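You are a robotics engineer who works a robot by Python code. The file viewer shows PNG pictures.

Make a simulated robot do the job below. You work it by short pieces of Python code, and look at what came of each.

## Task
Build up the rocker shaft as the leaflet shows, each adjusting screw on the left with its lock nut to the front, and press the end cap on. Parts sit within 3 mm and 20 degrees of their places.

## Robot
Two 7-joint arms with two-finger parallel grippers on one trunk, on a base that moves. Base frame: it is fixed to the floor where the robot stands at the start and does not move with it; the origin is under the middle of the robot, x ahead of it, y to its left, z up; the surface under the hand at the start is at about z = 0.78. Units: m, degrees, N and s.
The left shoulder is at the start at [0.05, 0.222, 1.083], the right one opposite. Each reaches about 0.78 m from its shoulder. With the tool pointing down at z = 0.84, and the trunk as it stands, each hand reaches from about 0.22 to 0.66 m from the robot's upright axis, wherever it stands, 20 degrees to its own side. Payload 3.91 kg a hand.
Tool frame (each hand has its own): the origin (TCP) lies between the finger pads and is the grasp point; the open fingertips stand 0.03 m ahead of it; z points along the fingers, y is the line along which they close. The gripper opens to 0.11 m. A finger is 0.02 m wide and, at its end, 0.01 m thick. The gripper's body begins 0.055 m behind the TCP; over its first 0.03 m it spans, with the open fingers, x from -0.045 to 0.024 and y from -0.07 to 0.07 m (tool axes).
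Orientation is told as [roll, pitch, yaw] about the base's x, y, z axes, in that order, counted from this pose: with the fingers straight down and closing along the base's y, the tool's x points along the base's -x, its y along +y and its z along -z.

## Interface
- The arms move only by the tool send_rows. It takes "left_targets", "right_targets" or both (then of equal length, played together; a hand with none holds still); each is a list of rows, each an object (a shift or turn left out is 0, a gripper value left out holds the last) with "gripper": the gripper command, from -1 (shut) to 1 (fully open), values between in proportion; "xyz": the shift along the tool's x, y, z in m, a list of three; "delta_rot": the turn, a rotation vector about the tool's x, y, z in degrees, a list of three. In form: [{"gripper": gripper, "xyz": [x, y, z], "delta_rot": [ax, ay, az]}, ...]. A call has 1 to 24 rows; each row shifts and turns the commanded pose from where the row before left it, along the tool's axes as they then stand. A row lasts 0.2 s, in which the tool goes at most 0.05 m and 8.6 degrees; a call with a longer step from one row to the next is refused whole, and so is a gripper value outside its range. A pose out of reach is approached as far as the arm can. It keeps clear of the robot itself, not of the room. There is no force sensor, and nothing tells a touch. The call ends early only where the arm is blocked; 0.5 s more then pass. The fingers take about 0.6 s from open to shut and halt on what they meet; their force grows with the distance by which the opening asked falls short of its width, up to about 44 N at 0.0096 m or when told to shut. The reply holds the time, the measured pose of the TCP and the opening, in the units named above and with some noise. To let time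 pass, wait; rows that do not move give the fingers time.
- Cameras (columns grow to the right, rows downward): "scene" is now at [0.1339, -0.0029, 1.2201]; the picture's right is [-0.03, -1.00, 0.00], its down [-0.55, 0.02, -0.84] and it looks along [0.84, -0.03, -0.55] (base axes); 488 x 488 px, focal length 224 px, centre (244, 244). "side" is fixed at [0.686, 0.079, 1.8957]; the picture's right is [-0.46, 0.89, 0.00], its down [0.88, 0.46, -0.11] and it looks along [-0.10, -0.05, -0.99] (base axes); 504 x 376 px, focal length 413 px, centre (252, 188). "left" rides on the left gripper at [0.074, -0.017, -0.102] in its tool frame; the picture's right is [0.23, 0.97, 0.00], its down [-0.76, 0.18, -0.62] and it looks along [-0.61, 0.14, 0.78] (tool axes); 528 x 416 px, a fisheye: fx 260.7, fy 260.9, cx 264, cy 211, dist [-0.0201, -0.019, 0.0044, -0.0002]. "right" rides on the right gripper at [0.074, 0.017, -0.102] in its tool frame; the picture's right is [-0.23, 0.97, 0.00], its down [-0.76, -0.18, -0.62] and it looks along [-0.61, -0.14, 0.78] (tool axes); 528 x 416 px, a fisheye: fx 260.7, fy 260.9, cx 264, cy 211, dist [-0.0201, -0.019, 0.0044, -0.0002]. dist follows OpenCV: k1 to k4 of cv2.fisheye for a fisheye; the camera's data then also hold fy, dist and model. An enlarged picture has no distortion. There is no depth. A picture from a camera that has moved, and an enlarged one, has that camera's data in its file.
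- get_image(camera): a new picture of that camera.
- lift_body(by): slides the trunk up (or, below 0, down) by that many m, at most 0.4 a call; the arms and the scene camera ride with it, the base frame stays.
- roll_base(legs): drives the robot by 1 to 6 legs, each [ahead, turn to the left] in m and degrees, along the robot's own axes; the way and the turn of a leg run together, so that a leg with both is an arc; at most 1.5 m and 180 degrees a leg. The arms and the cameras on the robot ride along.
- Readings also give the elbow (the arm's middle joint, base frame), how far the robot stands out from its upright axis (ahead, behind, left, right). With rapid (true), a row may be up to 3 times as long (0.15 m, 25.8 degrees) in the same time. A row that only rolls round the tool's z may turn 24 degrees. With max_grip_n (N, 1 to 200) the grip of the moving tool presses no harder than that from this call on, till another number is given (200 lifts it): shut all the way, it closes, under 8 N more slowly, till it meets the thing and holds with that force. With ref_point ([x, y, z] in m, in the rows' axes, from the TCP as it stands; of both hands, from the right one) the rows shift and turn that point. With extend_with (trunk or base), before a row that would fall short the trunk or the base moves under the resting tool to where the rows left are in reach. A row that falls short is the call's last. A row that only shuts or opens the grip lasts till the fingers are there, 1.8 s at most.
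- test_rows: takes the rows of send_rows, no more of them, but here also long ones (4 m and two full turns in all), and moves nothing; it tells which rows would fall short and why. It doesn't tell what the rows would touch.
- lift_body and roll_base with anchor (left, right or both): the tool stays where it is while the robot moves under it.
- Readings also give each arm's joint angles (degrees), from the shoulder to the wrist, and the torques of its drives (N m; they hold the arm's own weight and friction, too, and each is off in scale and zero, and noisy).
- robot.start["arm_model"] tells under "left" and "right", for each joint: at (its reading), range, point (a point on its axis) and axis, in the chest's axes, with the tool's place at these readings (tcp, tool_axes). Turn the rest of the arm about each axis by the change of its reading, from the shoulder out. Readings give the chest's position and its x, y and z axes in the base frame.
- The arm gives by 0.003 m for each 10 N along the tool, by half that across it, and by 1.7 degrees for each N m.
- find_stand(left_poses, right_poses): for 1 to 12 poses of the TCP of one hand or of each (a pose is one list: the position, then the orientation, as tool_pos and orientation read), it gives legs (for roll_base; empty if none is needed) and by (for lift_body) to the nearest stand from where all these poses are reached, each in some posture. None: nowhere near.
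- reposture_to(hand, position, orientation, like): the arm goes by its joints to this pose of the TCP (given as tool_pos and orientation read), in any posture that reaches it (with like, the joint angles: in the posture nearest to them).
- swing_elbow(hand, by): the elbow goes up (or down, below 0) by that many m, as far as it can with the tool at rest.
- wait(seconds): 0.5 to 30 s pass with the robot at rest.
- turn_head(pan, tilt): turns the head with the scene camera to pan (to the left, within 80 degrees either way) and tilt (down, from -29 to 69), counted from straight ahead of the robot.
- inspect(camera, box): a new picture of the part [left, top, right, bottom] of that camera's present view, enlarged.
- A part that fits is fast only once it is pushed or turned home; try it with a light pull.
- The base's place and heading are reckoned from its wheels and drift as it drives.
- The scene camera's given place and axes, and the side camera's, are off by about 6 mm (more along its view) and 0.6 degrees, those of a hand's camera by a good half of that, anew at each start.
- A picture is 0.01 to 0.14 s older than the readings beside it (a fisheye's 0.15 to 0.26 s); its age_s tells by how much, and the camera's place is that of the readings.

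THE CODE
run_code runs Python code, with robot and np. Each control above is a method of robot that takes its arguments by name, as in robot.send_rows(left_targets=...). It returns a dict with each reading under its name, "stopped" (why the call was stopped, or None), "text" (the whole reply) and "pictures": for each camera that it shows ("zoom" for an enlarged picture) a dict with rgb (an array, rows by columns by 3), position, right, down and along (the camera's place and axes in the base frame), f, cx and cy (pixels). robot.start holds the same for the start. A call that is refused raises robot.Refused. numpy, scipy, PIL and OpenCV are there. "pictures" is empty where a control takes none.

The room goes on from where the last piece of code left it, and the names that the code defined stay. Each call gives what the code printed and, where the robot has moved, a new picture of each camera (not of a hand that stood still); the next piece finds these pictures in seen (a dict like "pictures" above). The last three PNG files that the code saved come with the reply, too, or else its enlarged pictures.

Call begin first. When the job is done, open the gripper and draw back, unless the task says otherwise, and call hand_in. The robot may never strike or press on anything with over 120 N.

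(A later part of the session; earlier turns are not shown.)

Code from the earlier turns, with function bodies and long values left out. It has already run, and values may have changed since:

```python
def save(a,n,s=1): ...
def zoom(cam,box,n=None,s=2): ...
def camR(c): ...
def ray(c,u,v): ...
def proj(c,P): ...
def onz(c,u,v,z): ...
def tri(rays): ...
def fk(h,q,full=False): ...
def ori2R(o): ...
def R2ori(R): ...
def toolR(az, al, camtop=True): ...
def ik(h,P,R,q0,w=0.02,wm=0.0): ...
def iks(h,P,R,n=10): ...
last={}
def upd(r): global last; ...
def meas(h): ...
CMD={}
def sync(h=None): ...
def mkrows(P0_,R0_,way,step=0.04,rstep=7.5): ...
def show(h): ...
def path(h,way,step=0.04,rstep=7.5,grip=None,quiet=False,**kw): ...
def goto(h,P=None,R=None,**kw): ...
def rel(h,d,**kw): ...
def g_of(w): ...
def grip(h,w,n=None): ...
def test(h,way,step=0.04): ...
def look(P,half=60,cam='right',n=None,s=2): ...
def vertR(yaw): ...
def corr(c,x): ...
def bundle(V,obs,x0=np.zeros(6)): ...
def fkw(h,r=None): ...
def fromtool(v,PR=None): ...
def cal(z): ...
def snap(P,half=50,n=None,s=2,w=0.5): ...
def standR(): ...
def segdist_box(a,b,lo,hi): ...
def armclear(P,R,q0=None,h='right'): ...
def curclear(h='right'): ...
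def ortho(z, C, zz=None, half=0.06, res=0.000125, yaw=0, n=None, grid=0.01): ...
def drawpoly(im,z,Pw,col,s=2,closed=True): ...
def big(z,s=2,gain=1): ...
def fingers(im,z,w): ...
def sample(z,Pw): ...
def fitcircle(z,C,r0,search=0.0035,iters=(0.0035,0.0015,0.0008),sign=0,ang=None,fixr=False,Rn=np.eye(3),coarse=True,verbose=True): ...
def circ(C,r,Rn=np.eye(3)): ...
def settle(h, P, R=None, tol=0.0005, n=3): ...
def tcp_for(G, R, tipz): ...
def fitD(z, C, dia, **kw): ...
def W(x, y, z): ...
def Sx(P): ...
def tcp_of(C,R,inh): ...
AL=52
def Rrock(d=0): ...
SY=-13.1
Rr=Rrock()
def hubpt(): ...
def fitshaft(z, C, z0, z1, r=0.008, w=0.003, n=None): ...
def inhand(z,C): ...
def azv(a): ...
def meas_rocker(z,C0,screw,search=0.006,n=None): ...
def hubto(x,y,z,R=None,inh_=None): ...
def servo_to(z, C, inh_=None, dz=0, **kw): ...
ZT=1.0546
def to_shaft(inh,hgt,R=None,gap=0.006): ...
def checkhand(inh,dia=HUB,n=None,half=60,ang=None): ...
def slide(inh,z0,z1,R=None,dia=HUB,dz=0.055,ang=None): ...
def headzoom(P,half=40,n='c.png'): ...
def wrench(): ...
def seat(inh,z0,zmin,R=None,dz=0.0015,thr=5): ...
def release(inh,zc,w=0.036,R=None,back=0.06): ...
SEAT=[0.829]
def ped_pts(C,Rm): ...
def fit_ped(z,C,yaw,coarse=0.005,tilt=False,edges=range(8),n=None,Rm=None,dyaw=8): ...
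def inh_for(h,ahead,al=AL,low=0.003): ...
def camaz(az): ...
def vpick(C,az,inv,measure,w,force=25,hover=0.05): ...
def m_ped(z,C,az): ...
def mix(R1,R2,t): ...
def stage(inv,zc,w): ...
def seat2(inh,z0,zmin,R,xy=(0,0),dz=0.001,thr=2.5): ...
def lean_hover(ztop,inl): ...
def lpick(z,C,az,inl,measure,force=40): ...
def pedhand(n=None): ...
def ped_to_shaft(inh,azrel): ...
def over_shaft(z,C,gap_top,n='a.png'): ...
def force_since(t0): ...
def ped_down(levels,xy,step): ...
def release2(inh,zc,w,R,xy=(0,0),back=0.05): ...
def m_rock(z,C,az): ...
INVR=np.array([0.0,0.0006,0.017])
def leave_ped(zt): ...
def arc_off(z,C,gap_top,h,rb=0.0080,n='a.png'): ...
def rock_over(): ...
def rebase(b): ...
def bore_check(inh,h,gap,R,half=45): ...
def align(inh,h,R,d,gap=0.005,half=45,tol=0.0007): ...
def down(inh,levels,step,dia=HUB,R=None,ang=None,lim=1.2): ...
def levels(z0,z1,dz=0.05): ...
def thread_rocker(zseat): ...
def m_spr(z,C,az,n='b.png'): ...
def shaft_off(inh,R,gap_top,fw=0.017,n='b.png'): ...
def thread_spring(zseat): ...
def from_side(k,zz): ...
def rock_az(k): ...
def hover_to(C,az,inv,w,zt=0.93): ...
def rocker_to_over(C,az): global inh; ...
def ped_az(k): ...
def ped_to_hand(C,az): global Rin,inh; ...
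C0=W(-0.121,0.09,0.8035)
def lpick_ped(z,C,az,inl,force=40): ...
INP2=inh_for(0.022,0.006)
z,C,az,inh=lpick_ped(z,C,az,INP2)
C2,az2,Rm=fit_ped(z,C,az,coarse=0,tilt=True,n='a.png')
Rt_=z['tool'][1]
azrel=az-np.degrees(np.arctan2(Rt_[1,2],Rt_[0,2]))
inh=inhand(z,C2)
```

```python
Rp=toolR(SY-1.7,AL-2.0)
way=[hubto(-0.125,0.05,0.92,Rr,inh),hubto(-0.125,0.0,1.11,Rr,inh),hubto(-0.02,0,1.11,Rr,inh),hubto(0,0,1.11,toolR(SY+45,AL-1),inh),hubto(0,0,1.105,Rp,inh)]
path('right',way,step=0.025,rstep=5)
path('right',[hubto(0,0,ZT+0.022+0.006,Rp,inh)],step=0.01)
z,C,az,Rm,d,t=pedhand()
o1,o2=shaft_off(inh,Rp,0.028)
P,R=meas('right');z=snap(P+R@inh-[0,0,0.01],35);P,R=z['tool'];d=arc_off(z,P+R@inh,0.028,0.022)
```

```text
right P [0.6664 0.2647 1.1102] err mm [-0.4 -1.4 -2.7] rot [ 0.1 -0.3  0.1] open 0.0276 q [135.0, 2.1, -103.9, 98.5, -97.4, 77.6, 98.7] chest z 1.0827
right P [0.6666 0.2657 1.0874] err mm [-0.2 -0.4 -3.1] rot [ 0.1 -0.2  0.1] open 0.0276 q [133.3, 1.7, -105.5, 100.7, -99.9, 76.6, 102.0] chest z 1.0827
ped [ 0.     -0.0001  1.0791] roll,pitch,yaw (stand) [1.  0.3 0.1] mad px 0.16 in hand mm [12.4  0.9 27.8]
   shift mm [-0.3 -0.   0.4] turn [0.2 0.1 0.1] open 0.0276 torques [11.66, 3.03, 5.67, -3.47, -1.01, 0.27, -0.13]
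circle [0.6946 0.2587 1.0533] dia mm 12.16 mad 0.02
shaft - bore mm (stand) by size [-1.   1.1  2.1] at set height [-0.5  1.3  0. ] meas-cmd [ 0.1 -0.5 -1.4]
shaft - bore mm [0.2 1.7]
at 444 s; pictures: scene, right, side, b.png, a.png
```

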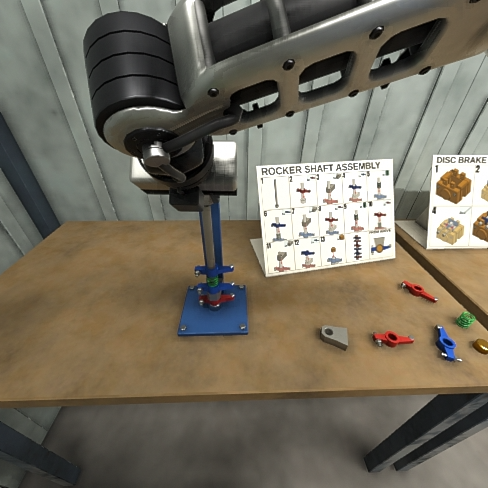

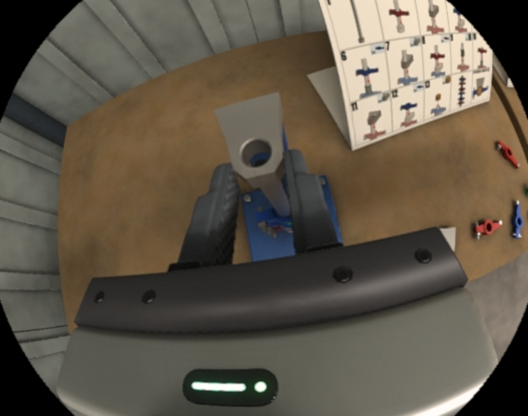

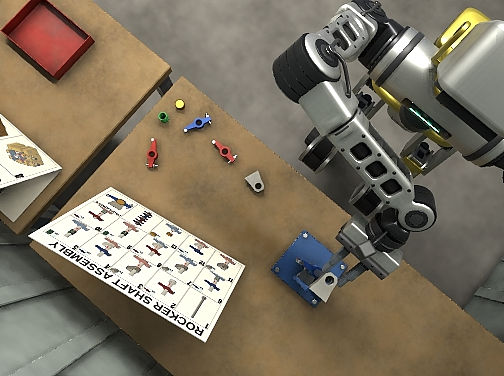

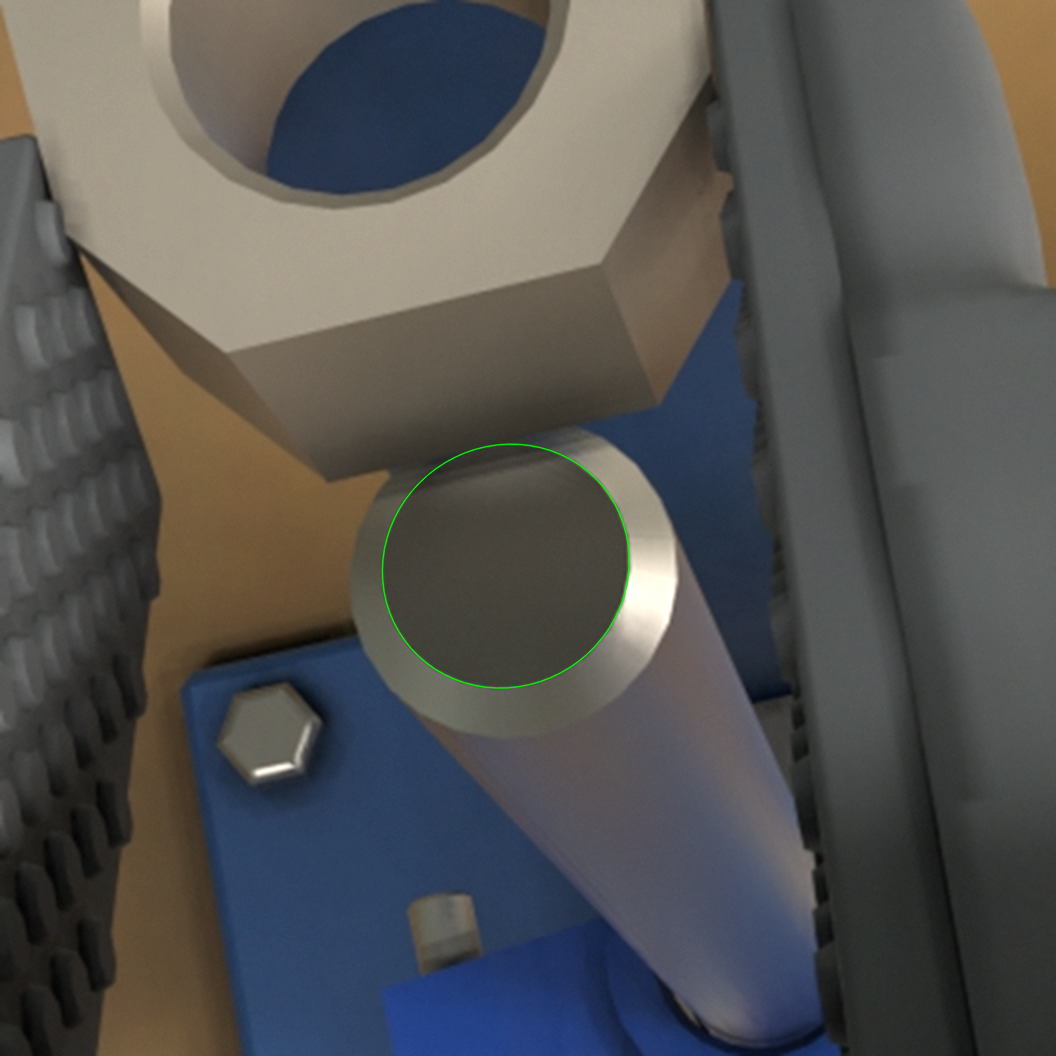

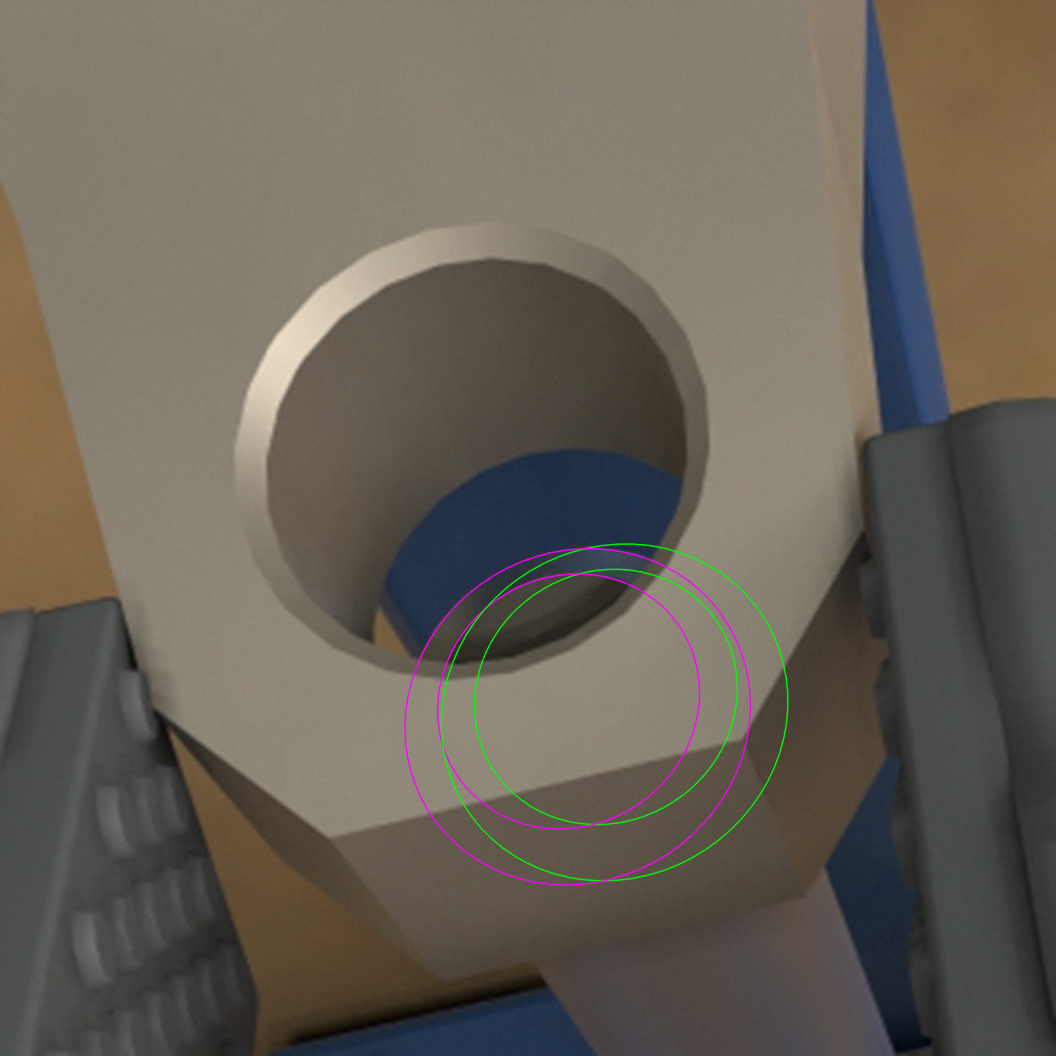

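```python
rebase(-standR()@np.array([-0.0007,0.0013,0.0021]))
path('right',[hubto(0,0,ZT+0.022+0.005,Rp,inh)])
d=bore_check(inh,0.022,0.005,Rp,35)
zs_=None
if np.linalg.norm(d)<0.0011:
    xy=tuple(d[:2]*0.5)
    ok=ped_down((1.078,1.074,1.069,1.062,1.055,1.045),xy,0.003)
    zseat=SEAT[-1]+0.022
    if ok: ok=ped_down(levels(1.045,zseat+0.005,0.04),xy,0.007)
    if ok: zs_=seat2(inh,zseat+0.005,zseat-0.006,Rp,xy,thr=4.5)
```

```text
right P [0.6667 0.2659 1.0899] err mm [-0.1 -0.2  0.4] rot [ 0.1 -0.2  0.2] open 0.0276 q [133.2, 1.5, -105.0, 100.4, -99.8, 77.1, 101.7] chest z 1.0827
shaft - bore mm [-0.2 -0. ]
z 1.0780 ped [-0.0005  0.0004  1.0794] roll,pitch,yaw (stand) [0.9 0.3 0.2] mad px 0.15 in hand mm [12.4  0.9 27.9]
   shift mm [-0.3 -0.1  0.5] turn [0.2 0.  0. ] open 0.0276 torques [11.6, 3.1, 6.13, -3.21, -1.05, 0.27, -0.11]
   dF [ 1.8 -0.2 -0.4] meas-cmd z 1.9 q [132.9, 1.5, -105.2, 100.6, -100.2, 76.9, 102.1]
z 1.0740 ped [-0.0014  0.0014  1.0756] roll,pitch,yaw (stand) [1.  0.3 0.1] mad px 0.19 in hand mm [12.4  0.9 27.8]
   shift mm [-0.3 -0.   0.4] turn [0.3 0.1 0. ] open 0.0276 torques [10.4, 2.83, 5.54, -2.9, -0.7, 0.02, -0.08]
   dF [-1.1 -0.5  2.7] meas-cmd z 1.9 q [132.6, 1.2, -105.5, 100.9, -100.7, 76.9, 102.8]
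z 1.0690 ped [-0.0024  0.0003  1.0693] roll,pitch,yaw (stand) [ 0.7  0.8 -0.2] mad px 0.17 in hand mm [12.4  0.9 27.9]
   shift mm [-0.3 -0.   0.5] turn [0.3 0.3 0. ] open 0.0276 torques [11.22, 3.21, 6.68, -3.89, -1.53, -0.19, -0.1]
   dF [-1.7 -2.4 -2.7] meas-cmd z 0.9 q [132.1, 0.9, -105.9, 101.1, -100.7, 76.9, 103.3]
z 1.0620 ped [-0.0016  0.      1.0646] roll,pitch,yaw (stand) [ 0.7  1.  -0.4] mad px 0.17 in hand mm [12.4  0.9 27.8]
   shift mm [-0.3 -0.   0.4] turn [ 0.3  0.4 -0. ] open 0.0276 torques [10.46, 2.09, 6.55, -3.99, -1.74, -0.76, -0.1]
   dF [-2.4 -3.5  2.3] meas-cmd z 3.1 q [131.7, 0.6, -106.3, 101.2, -101.2, 76.9, 103.9]
z 1.0550 ped [-0.0005 -0.0012  1.0563] roll,pitch,yaw (stand) [ 0.7  1.  -0.3] mad px 0.16 in hand mm [12.5  0.9 27.8]
   shift mm [-0.3 -0.   0.4] turn [ 0.3  0.4 -0. ] open 0.0276 torques [10.38, 2.03, 6.24, -3.9, -1.55, -0.67, -0.14]
   dF [0.2 0.6 0.4] meas-cmd z 1.8 q [131.1, 0.4, -106.8, 101.8, -102.1, 76.7, 105.1]
z 1.0450 ped [-0.0025  0.001   1.0464] roll,pitch,yaw (stand) [ 0.8  1.2 -0.4] mad px 0.18 in hand mm [12.6  1.  27.5]
   shift mm [-0.1  0.   0.1] turn [ 0.4  0.7 -0.1] open 0.0276 torques [10.58, 1.49, 7.0, -3.39, -1.41, -0.64, -0.06]
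   dF [ 2.7 -0.2 -0.8] meas-cmd z 1.5 q [130.9, -0.3, -108.3, 102.6, -102.9, 75.6, 107.0]
z 1.0112 ped [-0.0022  0.0001  1.0132] roll,pitch,yaw (stand) [ 0.5  0.9 -0.4] mad px 0.29 in hand mm [12.6  0.9 27.6]
   shift mm [-0.1 -0.   0.2] turn [ 0.   0.7 -0.3] open 0.0276 torques [11.39, 1.96, 6.89, -2.85, -1.11, -0.12, -0.12]
   dF [ 3.2  3.4 -2.1] meas-cmd z 2.2 q [128.0, -1.6, -110.9, 104.6, -107.1, 74.6, 111.7]
z 0.9773 ped [-0.0016 -0.0002  0.9782] roll,pitch,yaw (stand) [ 0.5  1.1 -0.3] mad px 0.33 in hand mm [12.6  0.9 27.6]
   shift mm [-0.1  0.   0.2] turn [ 0.1  0.7 -0.1] open 0.0276 torques [11.56, 2.21, 7.03, -3.15, -1.35, -0.15, -0.19]
   dF [-0.8 -0.4 -0.4] meas-cmd z 1.1 q [125.4, -3.6, -114.4, 105.5, -110.7, 73.2, 116.2]
z 0.9435 ped [-0.0001 -0.0004  0.9448] roll,pitch,yaw (stand) [ 0.5  1.1 -0.3] mad px 0.27 in hand mm [12.6  0.9 27.6]
   shift mm [-0.2 -0.   0.3] turn [-0.   0.7 -0.3] open 0.0276 torques [12.08, 2.46, 5.88, -3.02, -1.35, 0.33, -0.07]
   dF [ 0.1  2.6 -0.4] meas-cmd z 1.6 q [121.6, -5.3, -117.4, 105.9, -115.4, 72.6, 120.5]
seat [(0.9425, 0.5), (0.9415, 0.8), (0.9405, 0.8), (0.9395, 0.4), (0.9385, 0.6), (0.9375, 1.4), (0.9365, 1.4), (0.9355, 2.8), (0.9345, 5.5)]
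at 467 s; pictures: scene, right, side, a.png
```

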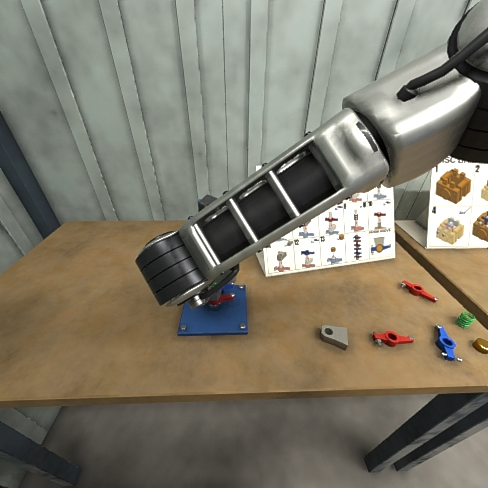

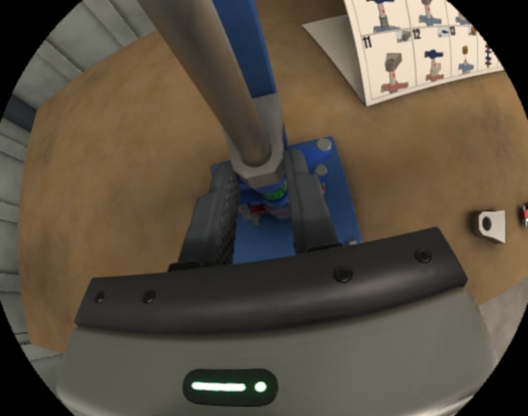

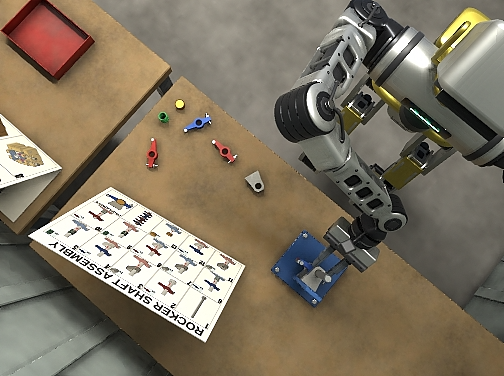

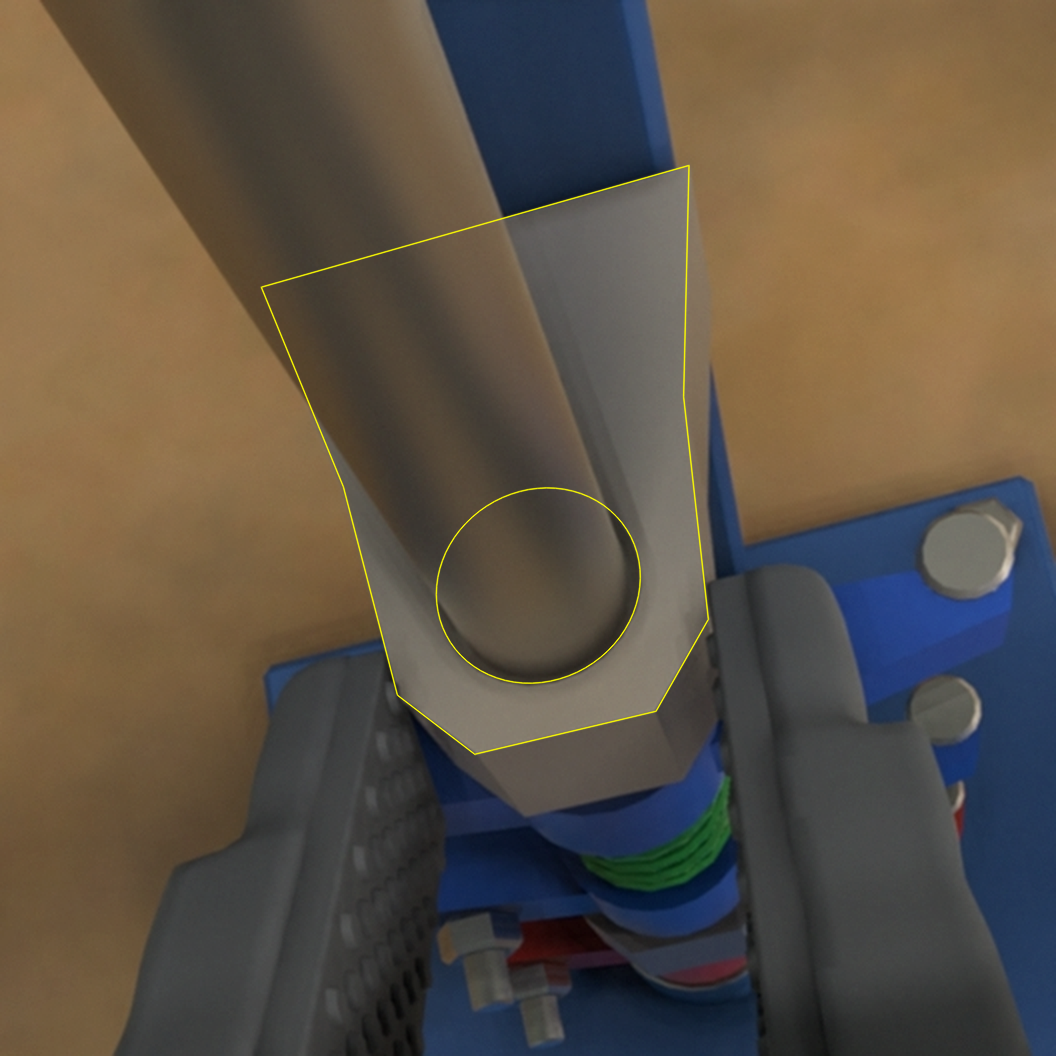

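```python
release2(inh,0.9365,0.042,Rp,xy);SEAT.append(0.9385)
z=snap(W(0.005,0,0.93),75);C,az,Rm=fit_ped(z,W(0,0,0.9385),SY,tilt=True,n='c.png')
rebase([0,0,0.0012])
leave_ped(0.99)
def hover2(C,az,inv,w):
    c=Sx(C);a=az-SY;p=Sx(CMD['right'][0])
    way=[hubto((c[0]+p[0])/2,(c[1]+p[1])/2,0.91,camaz(SY+(90+a)/2),inv),hubto(c[0],c[1],C[2]+0.07,camaz(az),inv)]
    test('right',way+[hubto(c[0],c[1],C[2],camaz(az),inv)])
    path('right',way,step=0.035,grip=g_of(w))
C0=from_side('red3',0.7995)+standR()@[0.003,0,0];az=rock_az('red3')
hover2(C0,az,INVR,0.055)
z=snap(C0,75);C,az=meas_rocker(z,C0,az,search=0.009,n='a.png')
```

```text
opening 0.0425
right P [0.6166 0.2799 0.9749] err mm [-1.8  1.1  0.5] rot [ 0.1 -0.  -0.1] open 0.0425 q [126.3, -5.9, -111.7, 113.3, -110.5, 78.3, 125.0] chest z 1.0828
ped [-0.0062 -0.0012  0.9447] roll,pitch,yaw (stand) [-5.9  3.5 -7.4] mad px 0.40 in hand mm [25.1  2.6 76.6]
right P [0.5851 0.1034 0.9663] err mm [-0.7  2.4 -1.4] rot [-0.1 -0.2  0.2] open 0.0425 q [120.8, 43.2, -116.2, 110.0, -59.1, 62.3, -34.7] chest z 1.0835
every row is in reach
right P [ 0.5236 -0.0816  0.8892] err mm [-0.3  1.5  2.7] rot [-0.2 -0.2  0.1] open 0.0543 q [117.2, 66.3, -123.5, 114.0, -83.8, 78.2, -38.9] chest z 1.0834
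circle [ 0.526  -0.0859  0.7995] dia mm 27.08 mad 0.03
hub [-0.0863 -0.3724  0.8008] screw dir (stand) 81.1 pad dist 41.0 dia 8.4 in hand mm [-3.2  2.7 87.6]
at 476 s; pictures: scene, right, side, c.png, a.png
```

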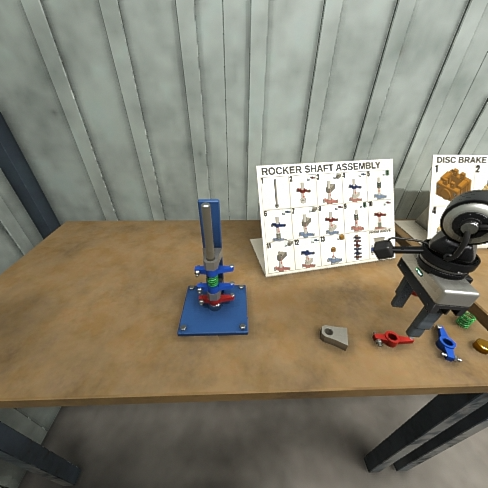

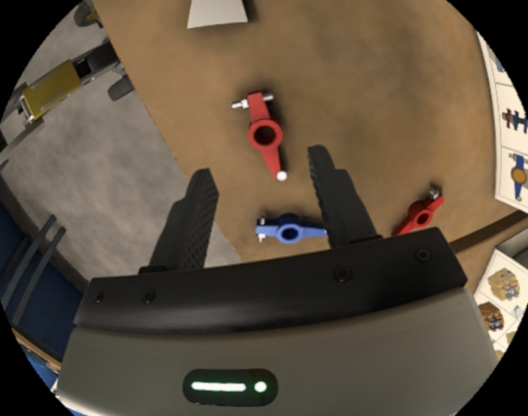

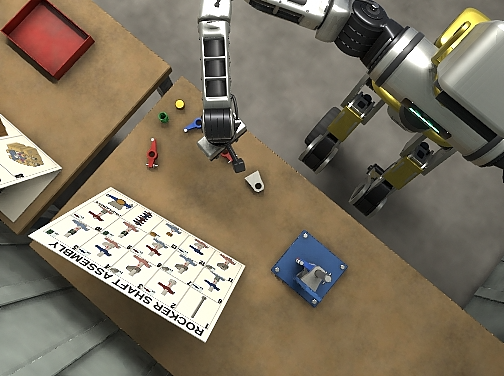

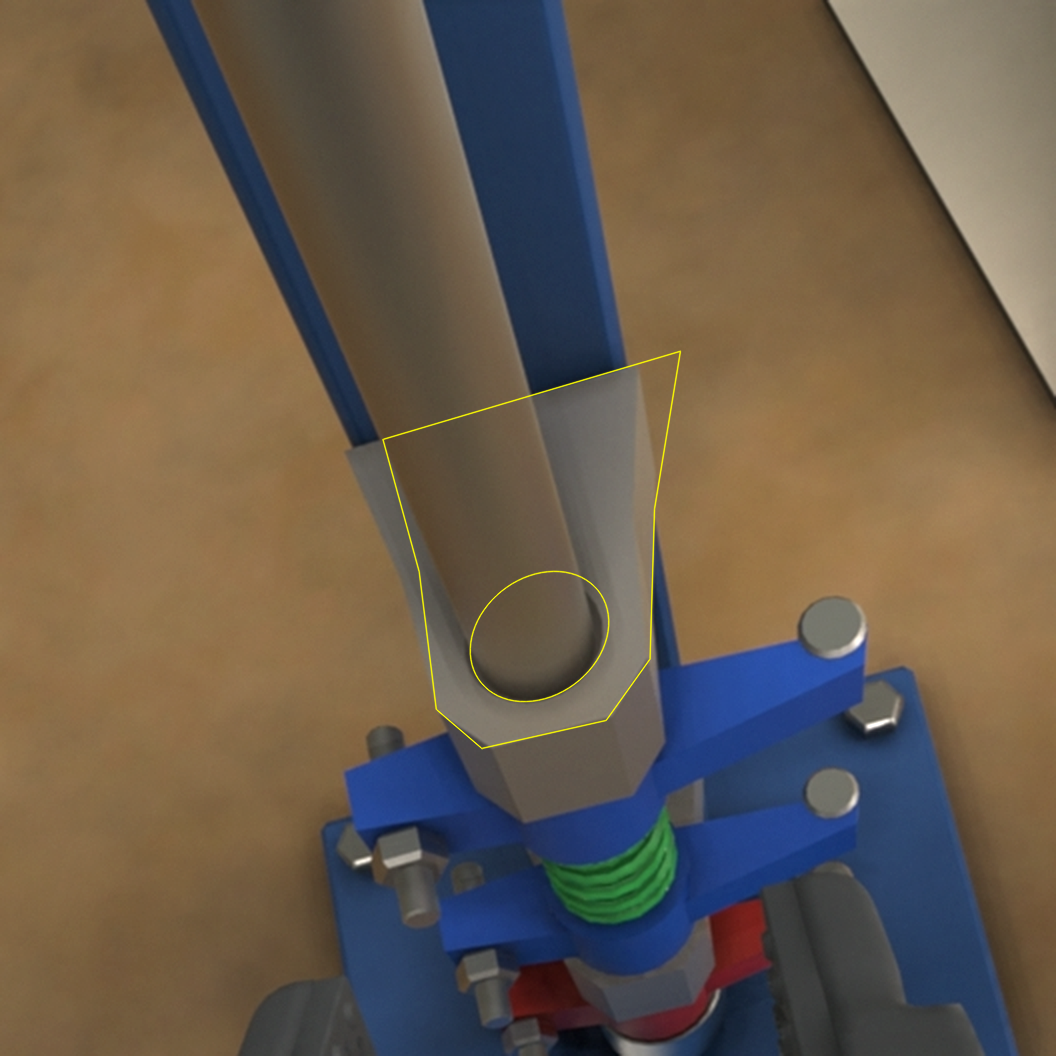

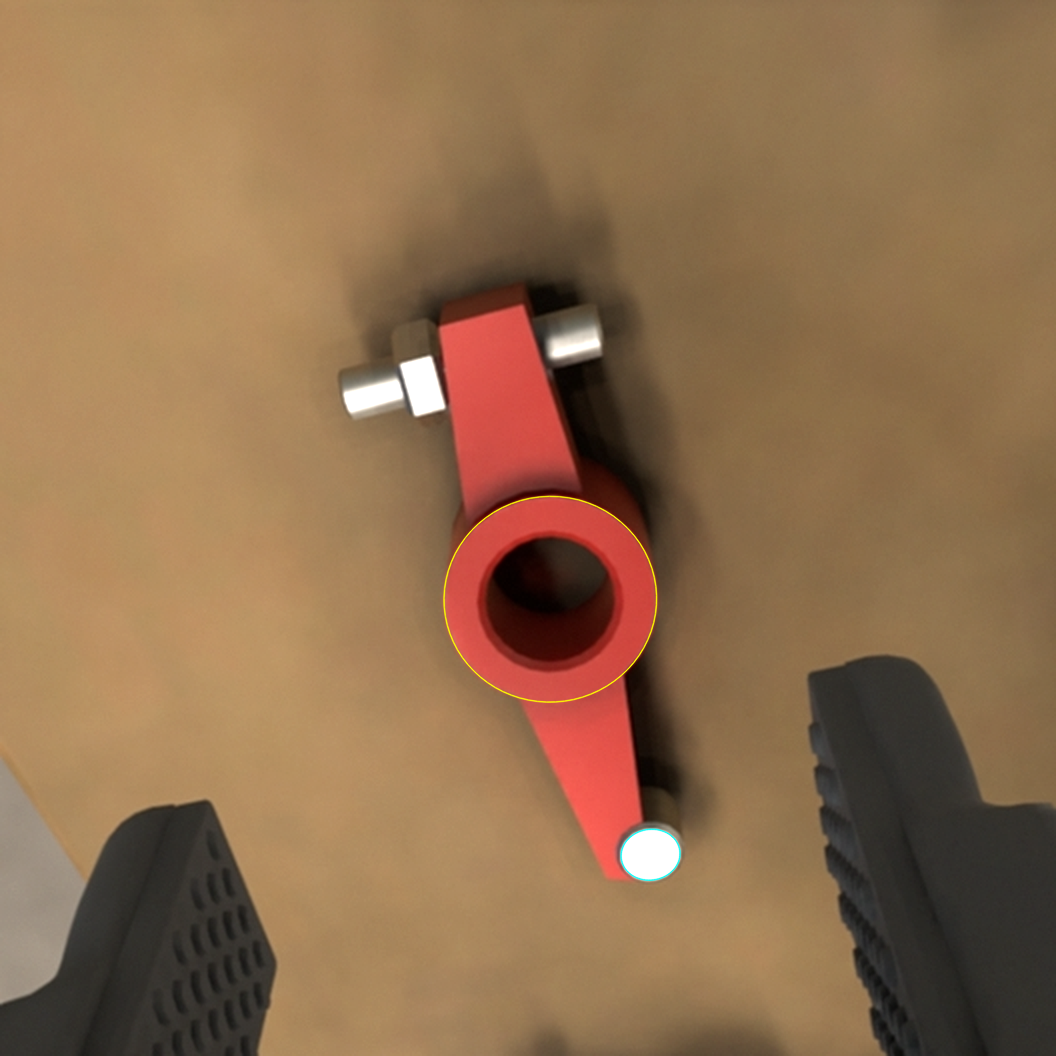

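```python
d=rocker_to_over(C,az)
```

```text
right P [ 0.5264 -0.0831  0.8691] err mm [0.6 2.1 1.3] rot [ 0.  -0.2  0.2] open 0.0455 q [114.4, 65.8, -124.1, 113.0, -85.5, 75.4, -38.1] chest z 1.0835
circle [ 0.5268 -0.085   0.8008] dia mm 26.83 mad 0.03
hub [-0.086  -0.3721  0.8003] screw dir (stand) 81.2 pad dist 41.0 dia 8.5 in hand mm [-1.9  0.9 69. ]
circle [ 0.5265 -0.0851  0.8003] dia mm 26.94 mad 0.03
hub [-0.0861 -0.372   0.8005] screw dir (stand) 81.1 pad dist 40.9 dia 8.5 in hand mm [ 0.4  1.5 38. ]
right P [ 0.5262 -0.0856  0.8177] err mm [-0.5  1.4  0.8] rot [-0.1 -0.2  0. ] open 0.0455 q [105.3, 64.7, -123.8, 110.8, -91.0, 69.0, -37.4] chest z 1.0823
opening 0.0268
circle [ 0.5273 -0.0858  0.8005] dia mm 26.95 mad 0.04
hub [-0.0852 -0.3724  0.8008] screw dir (stand) 81.2 pad dist 40.8 dia 8.4 in hand mm [ 0.4  0.6 16.6]
circle [ 0.5265 -0.0844  0.8305] dia mm 26.96 mad 0.06
hub [-0.0863 -0.3712  0.8307] screw dir (stand) 81.2 pad dist 40.9 dia 8.5 in hand mm [ 0.3  0.5 16.9]
slip mm [-0.1 -0.   0.2] picked at z 0.8002613952708908
right P [0.5925 0.3547 0.8218] err mm [ 0.3  1.5 -1.3] rot [ 0.1  0.1 -0.3] open 0.0262 q [96.1, -12.8, -110.2, 79.5, -79.6, 70.0, -1.0] chest z 1.0823
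seat [(0.8023, -1.0), (0.8013, -1.5), (0.8003, -0.7), (0.7993, 2.7)]
opening 0.0464
right P [0.589  0.3389 0.8407] err mm [0.3 0.7 0.2] rot [-0.1 -0.4 -0.4] open 0.0464 q [81.5, 20.6, -105.3, 106.4, -100.3, 23.0, -4.0] chest z 1.0824
circle [0.5929 0.3538 0.7995] dia mm 27.03 mad 0.03
hub [-0.1209  0.0702  0.8002] screw dir (stand) 90.0 pad dist 41.2 dia 8.4 in hand mm [-22.6   0.1  36.9]
circle [0.5934 0.3537 0.8002] dia mm 26.74 mad 0.03
hub [-0.1206  0.0708  0.7994] screw dir (stand) 90.0 pad dist 41.2 dia 8.4 in hand mm [-3.7  2.8 22. ]
opening 0.0261
circle [0.5938 0.3527 0.7994] dia mm 26.92 mad 0.06
hub [-0.1199  0.0696  0.7995] screw dir (stand) 90.0 pad dist 41.3 dia 8.5 in hand mm [-0.1  0.6 19.7]
circle [0.5942 0.352  0.8398] dia mm 26.83 mad 0.05
hub [-0.1194  0.0691  0.8395] screw dir (stand) 90.0 pad dist 41.4 dia 8.4 in hand mm [-0.3  0.6 19.9]
slip mm [-0.2  0.   0.2]
right P [0.6888 0.2455 1.1115] err mm [-1.9  2.7  1.4] rot [-0.3 -0.2 -0. ] open 0.0261 q [101.1, 24.2, -78.2, 82.0, -55.4, 62.4, -33.1] chest z 1.0821
right P [0.6892 0.2447 1.0924] err mm [-1.5  1.9  2.3] rot [-0.2 -0.2 -0.2] open 0.0261 q [98.9, 25.2, -79.0, 83.8, -56.6, 60.5, -33.7] chest z 1.0821
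circle [0.6935 0.2596 1.0795] dia mm 26.90 mad 0.05
shift in hand [ 0.  -0.1  0. ]
shaft - bore mm [ 1.8 -2.6]
at 506 s; pictures: scene, right, side, b.png, a.png, c.png
```

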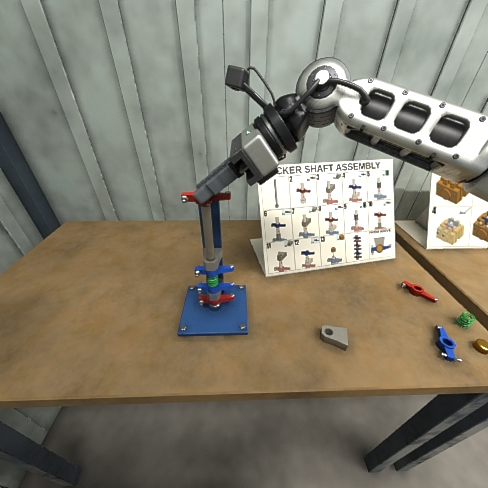

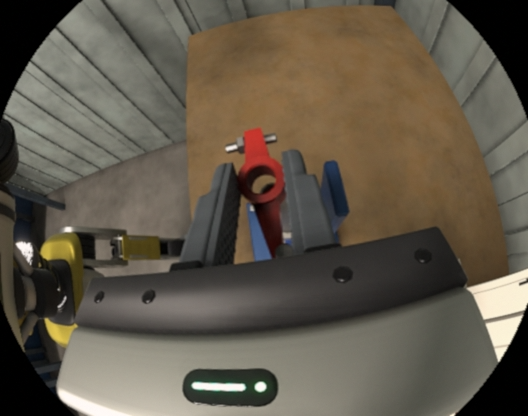

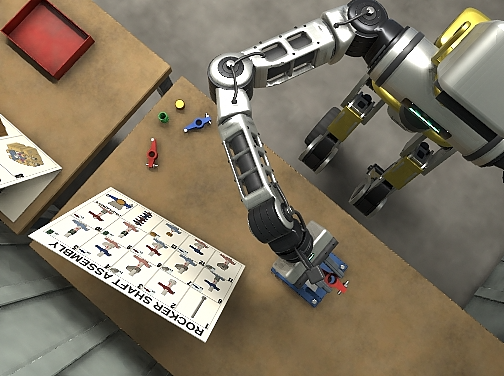

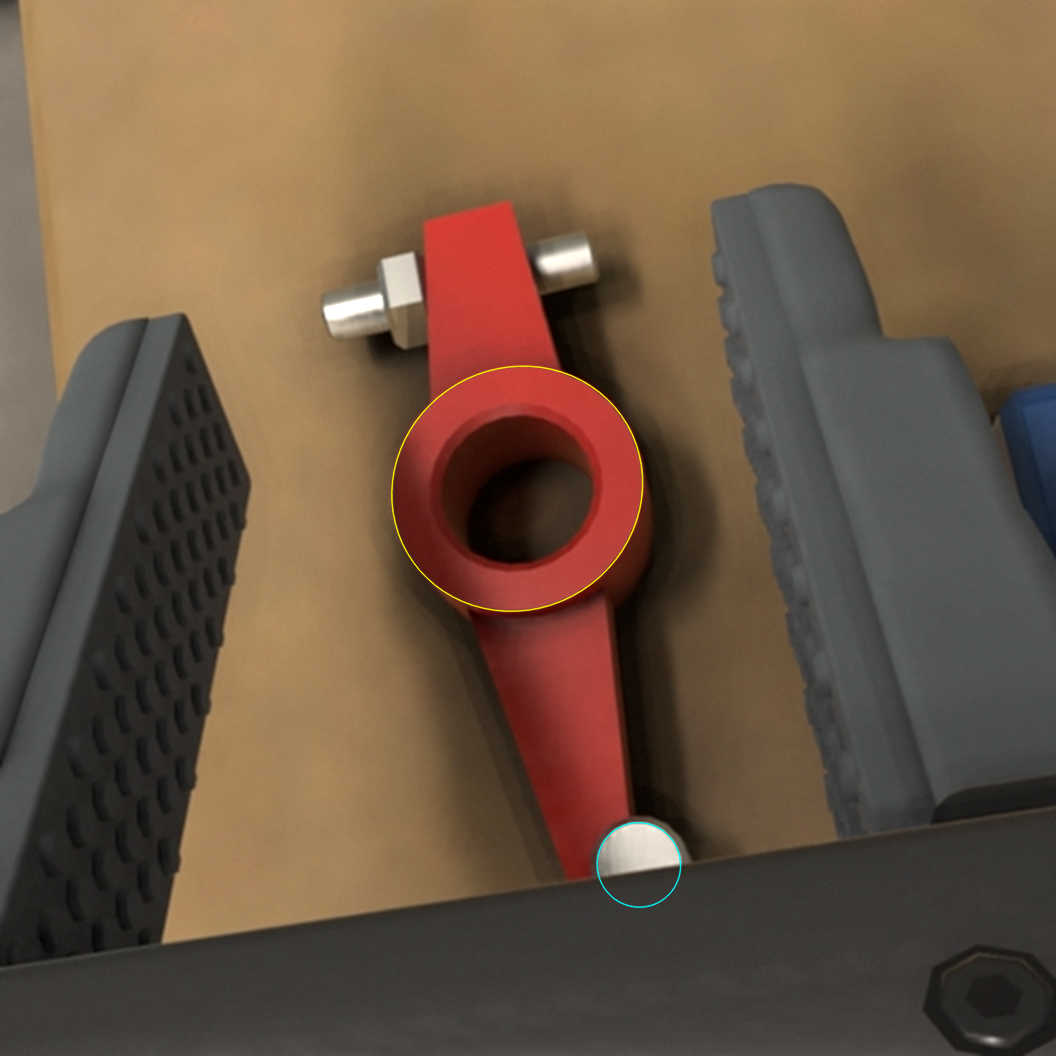

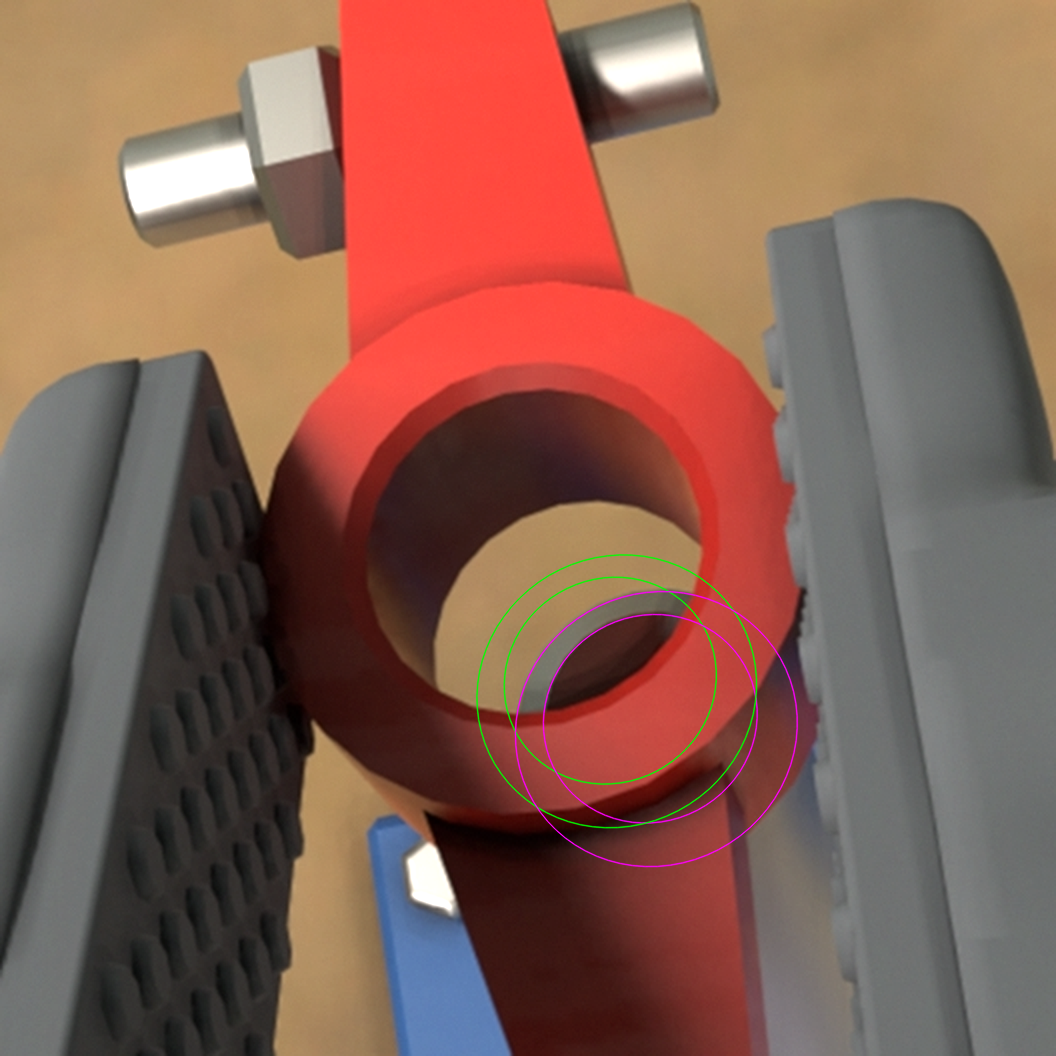

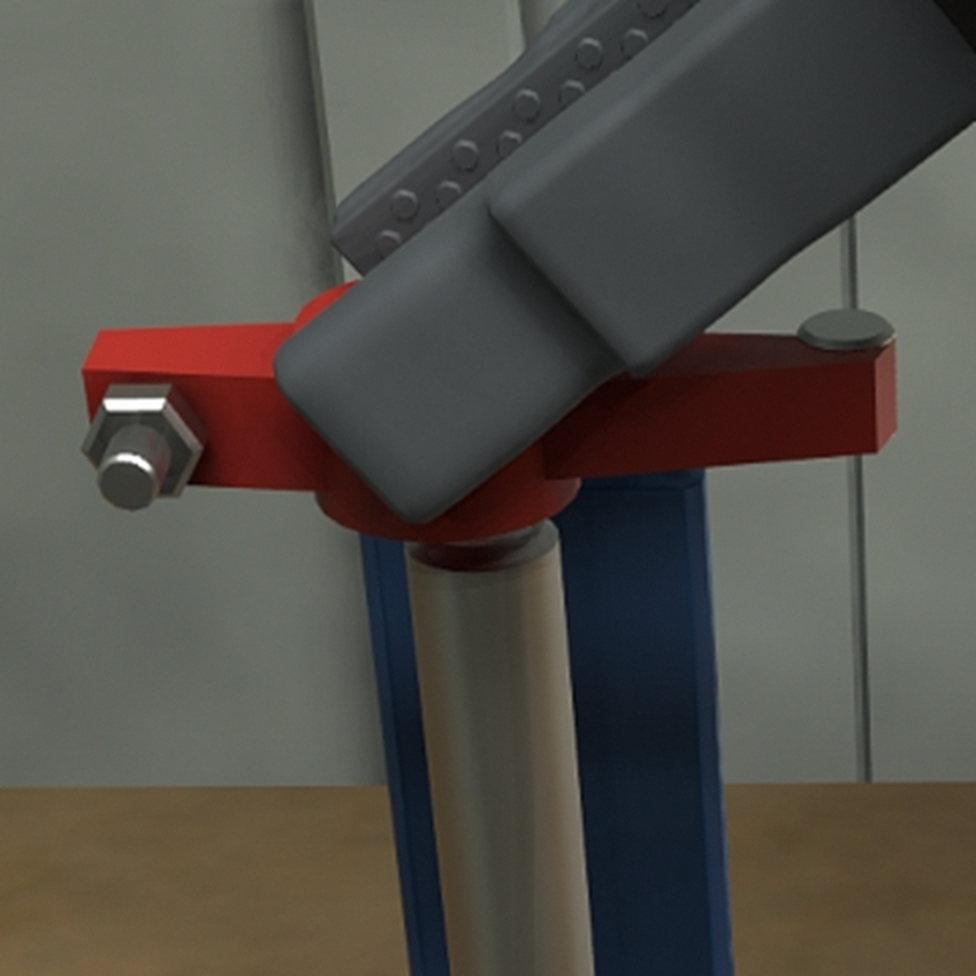

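```python
rebase([0,0,0.0005])
zs_=None
if align(inh,0.018,Rr,d,tol=0.0008): zs_=thread_rocker(SEAT[-1]+0.018)
headzoom(W(0,0,0.93),40);
```

```text
shaft - bore mm [ 0.8 -0. ]
shaft - bore mm [-0.4  0.1]
z 1.0726 shift [ 0. -0.  0.] dia 26.9 dF [ 0.   0.5 -0.1] meas-cmd [ 2.1 -1.7  0.7]
z 1.0686 shift [ 0. -0.  0.] dia 26.9 dF [ 0.7 -0.1 -0. ] meas-cmd [ 1.7 -0.8  0.7]
z 1.0626 shift [ 0. -0.  0.] dia 26.9 dF [-0.5  0.8  0.3] meas-cmd [-0.2 -2.2 -0.1]
z 1.0496 shift [-0.  -0.1 -0. ] dia 26.9 dF [-2.3 -1.2  0.8] meas-cmd [ 2.3 -1.8  1.7]
z 1.0055 shift [-0. -0. -0.] dia 26.8 dF [ 2.7 -0.8 -1.3] meas-cmd [ 1.5 -0.3 -1. ]
z 0.9615 shift [-0. -0. -0.] dia 26.8 dF [ 0.3  0.8 -0.6] meas-cmd [ 0.9 -1.6  0. ]
seat [(0.9605, 1.4), (0.9595, 1.3), (0.9585, 1.0), (0.9575, 1.4), (0.9565, 1.5), (0.9555, 1.8), (0.9545, 1.1), (0.9535, 3.8), (0.9525, 5.1)]
at 526 s; pictures: scene, right, side, a.png, b.png, c.png
```

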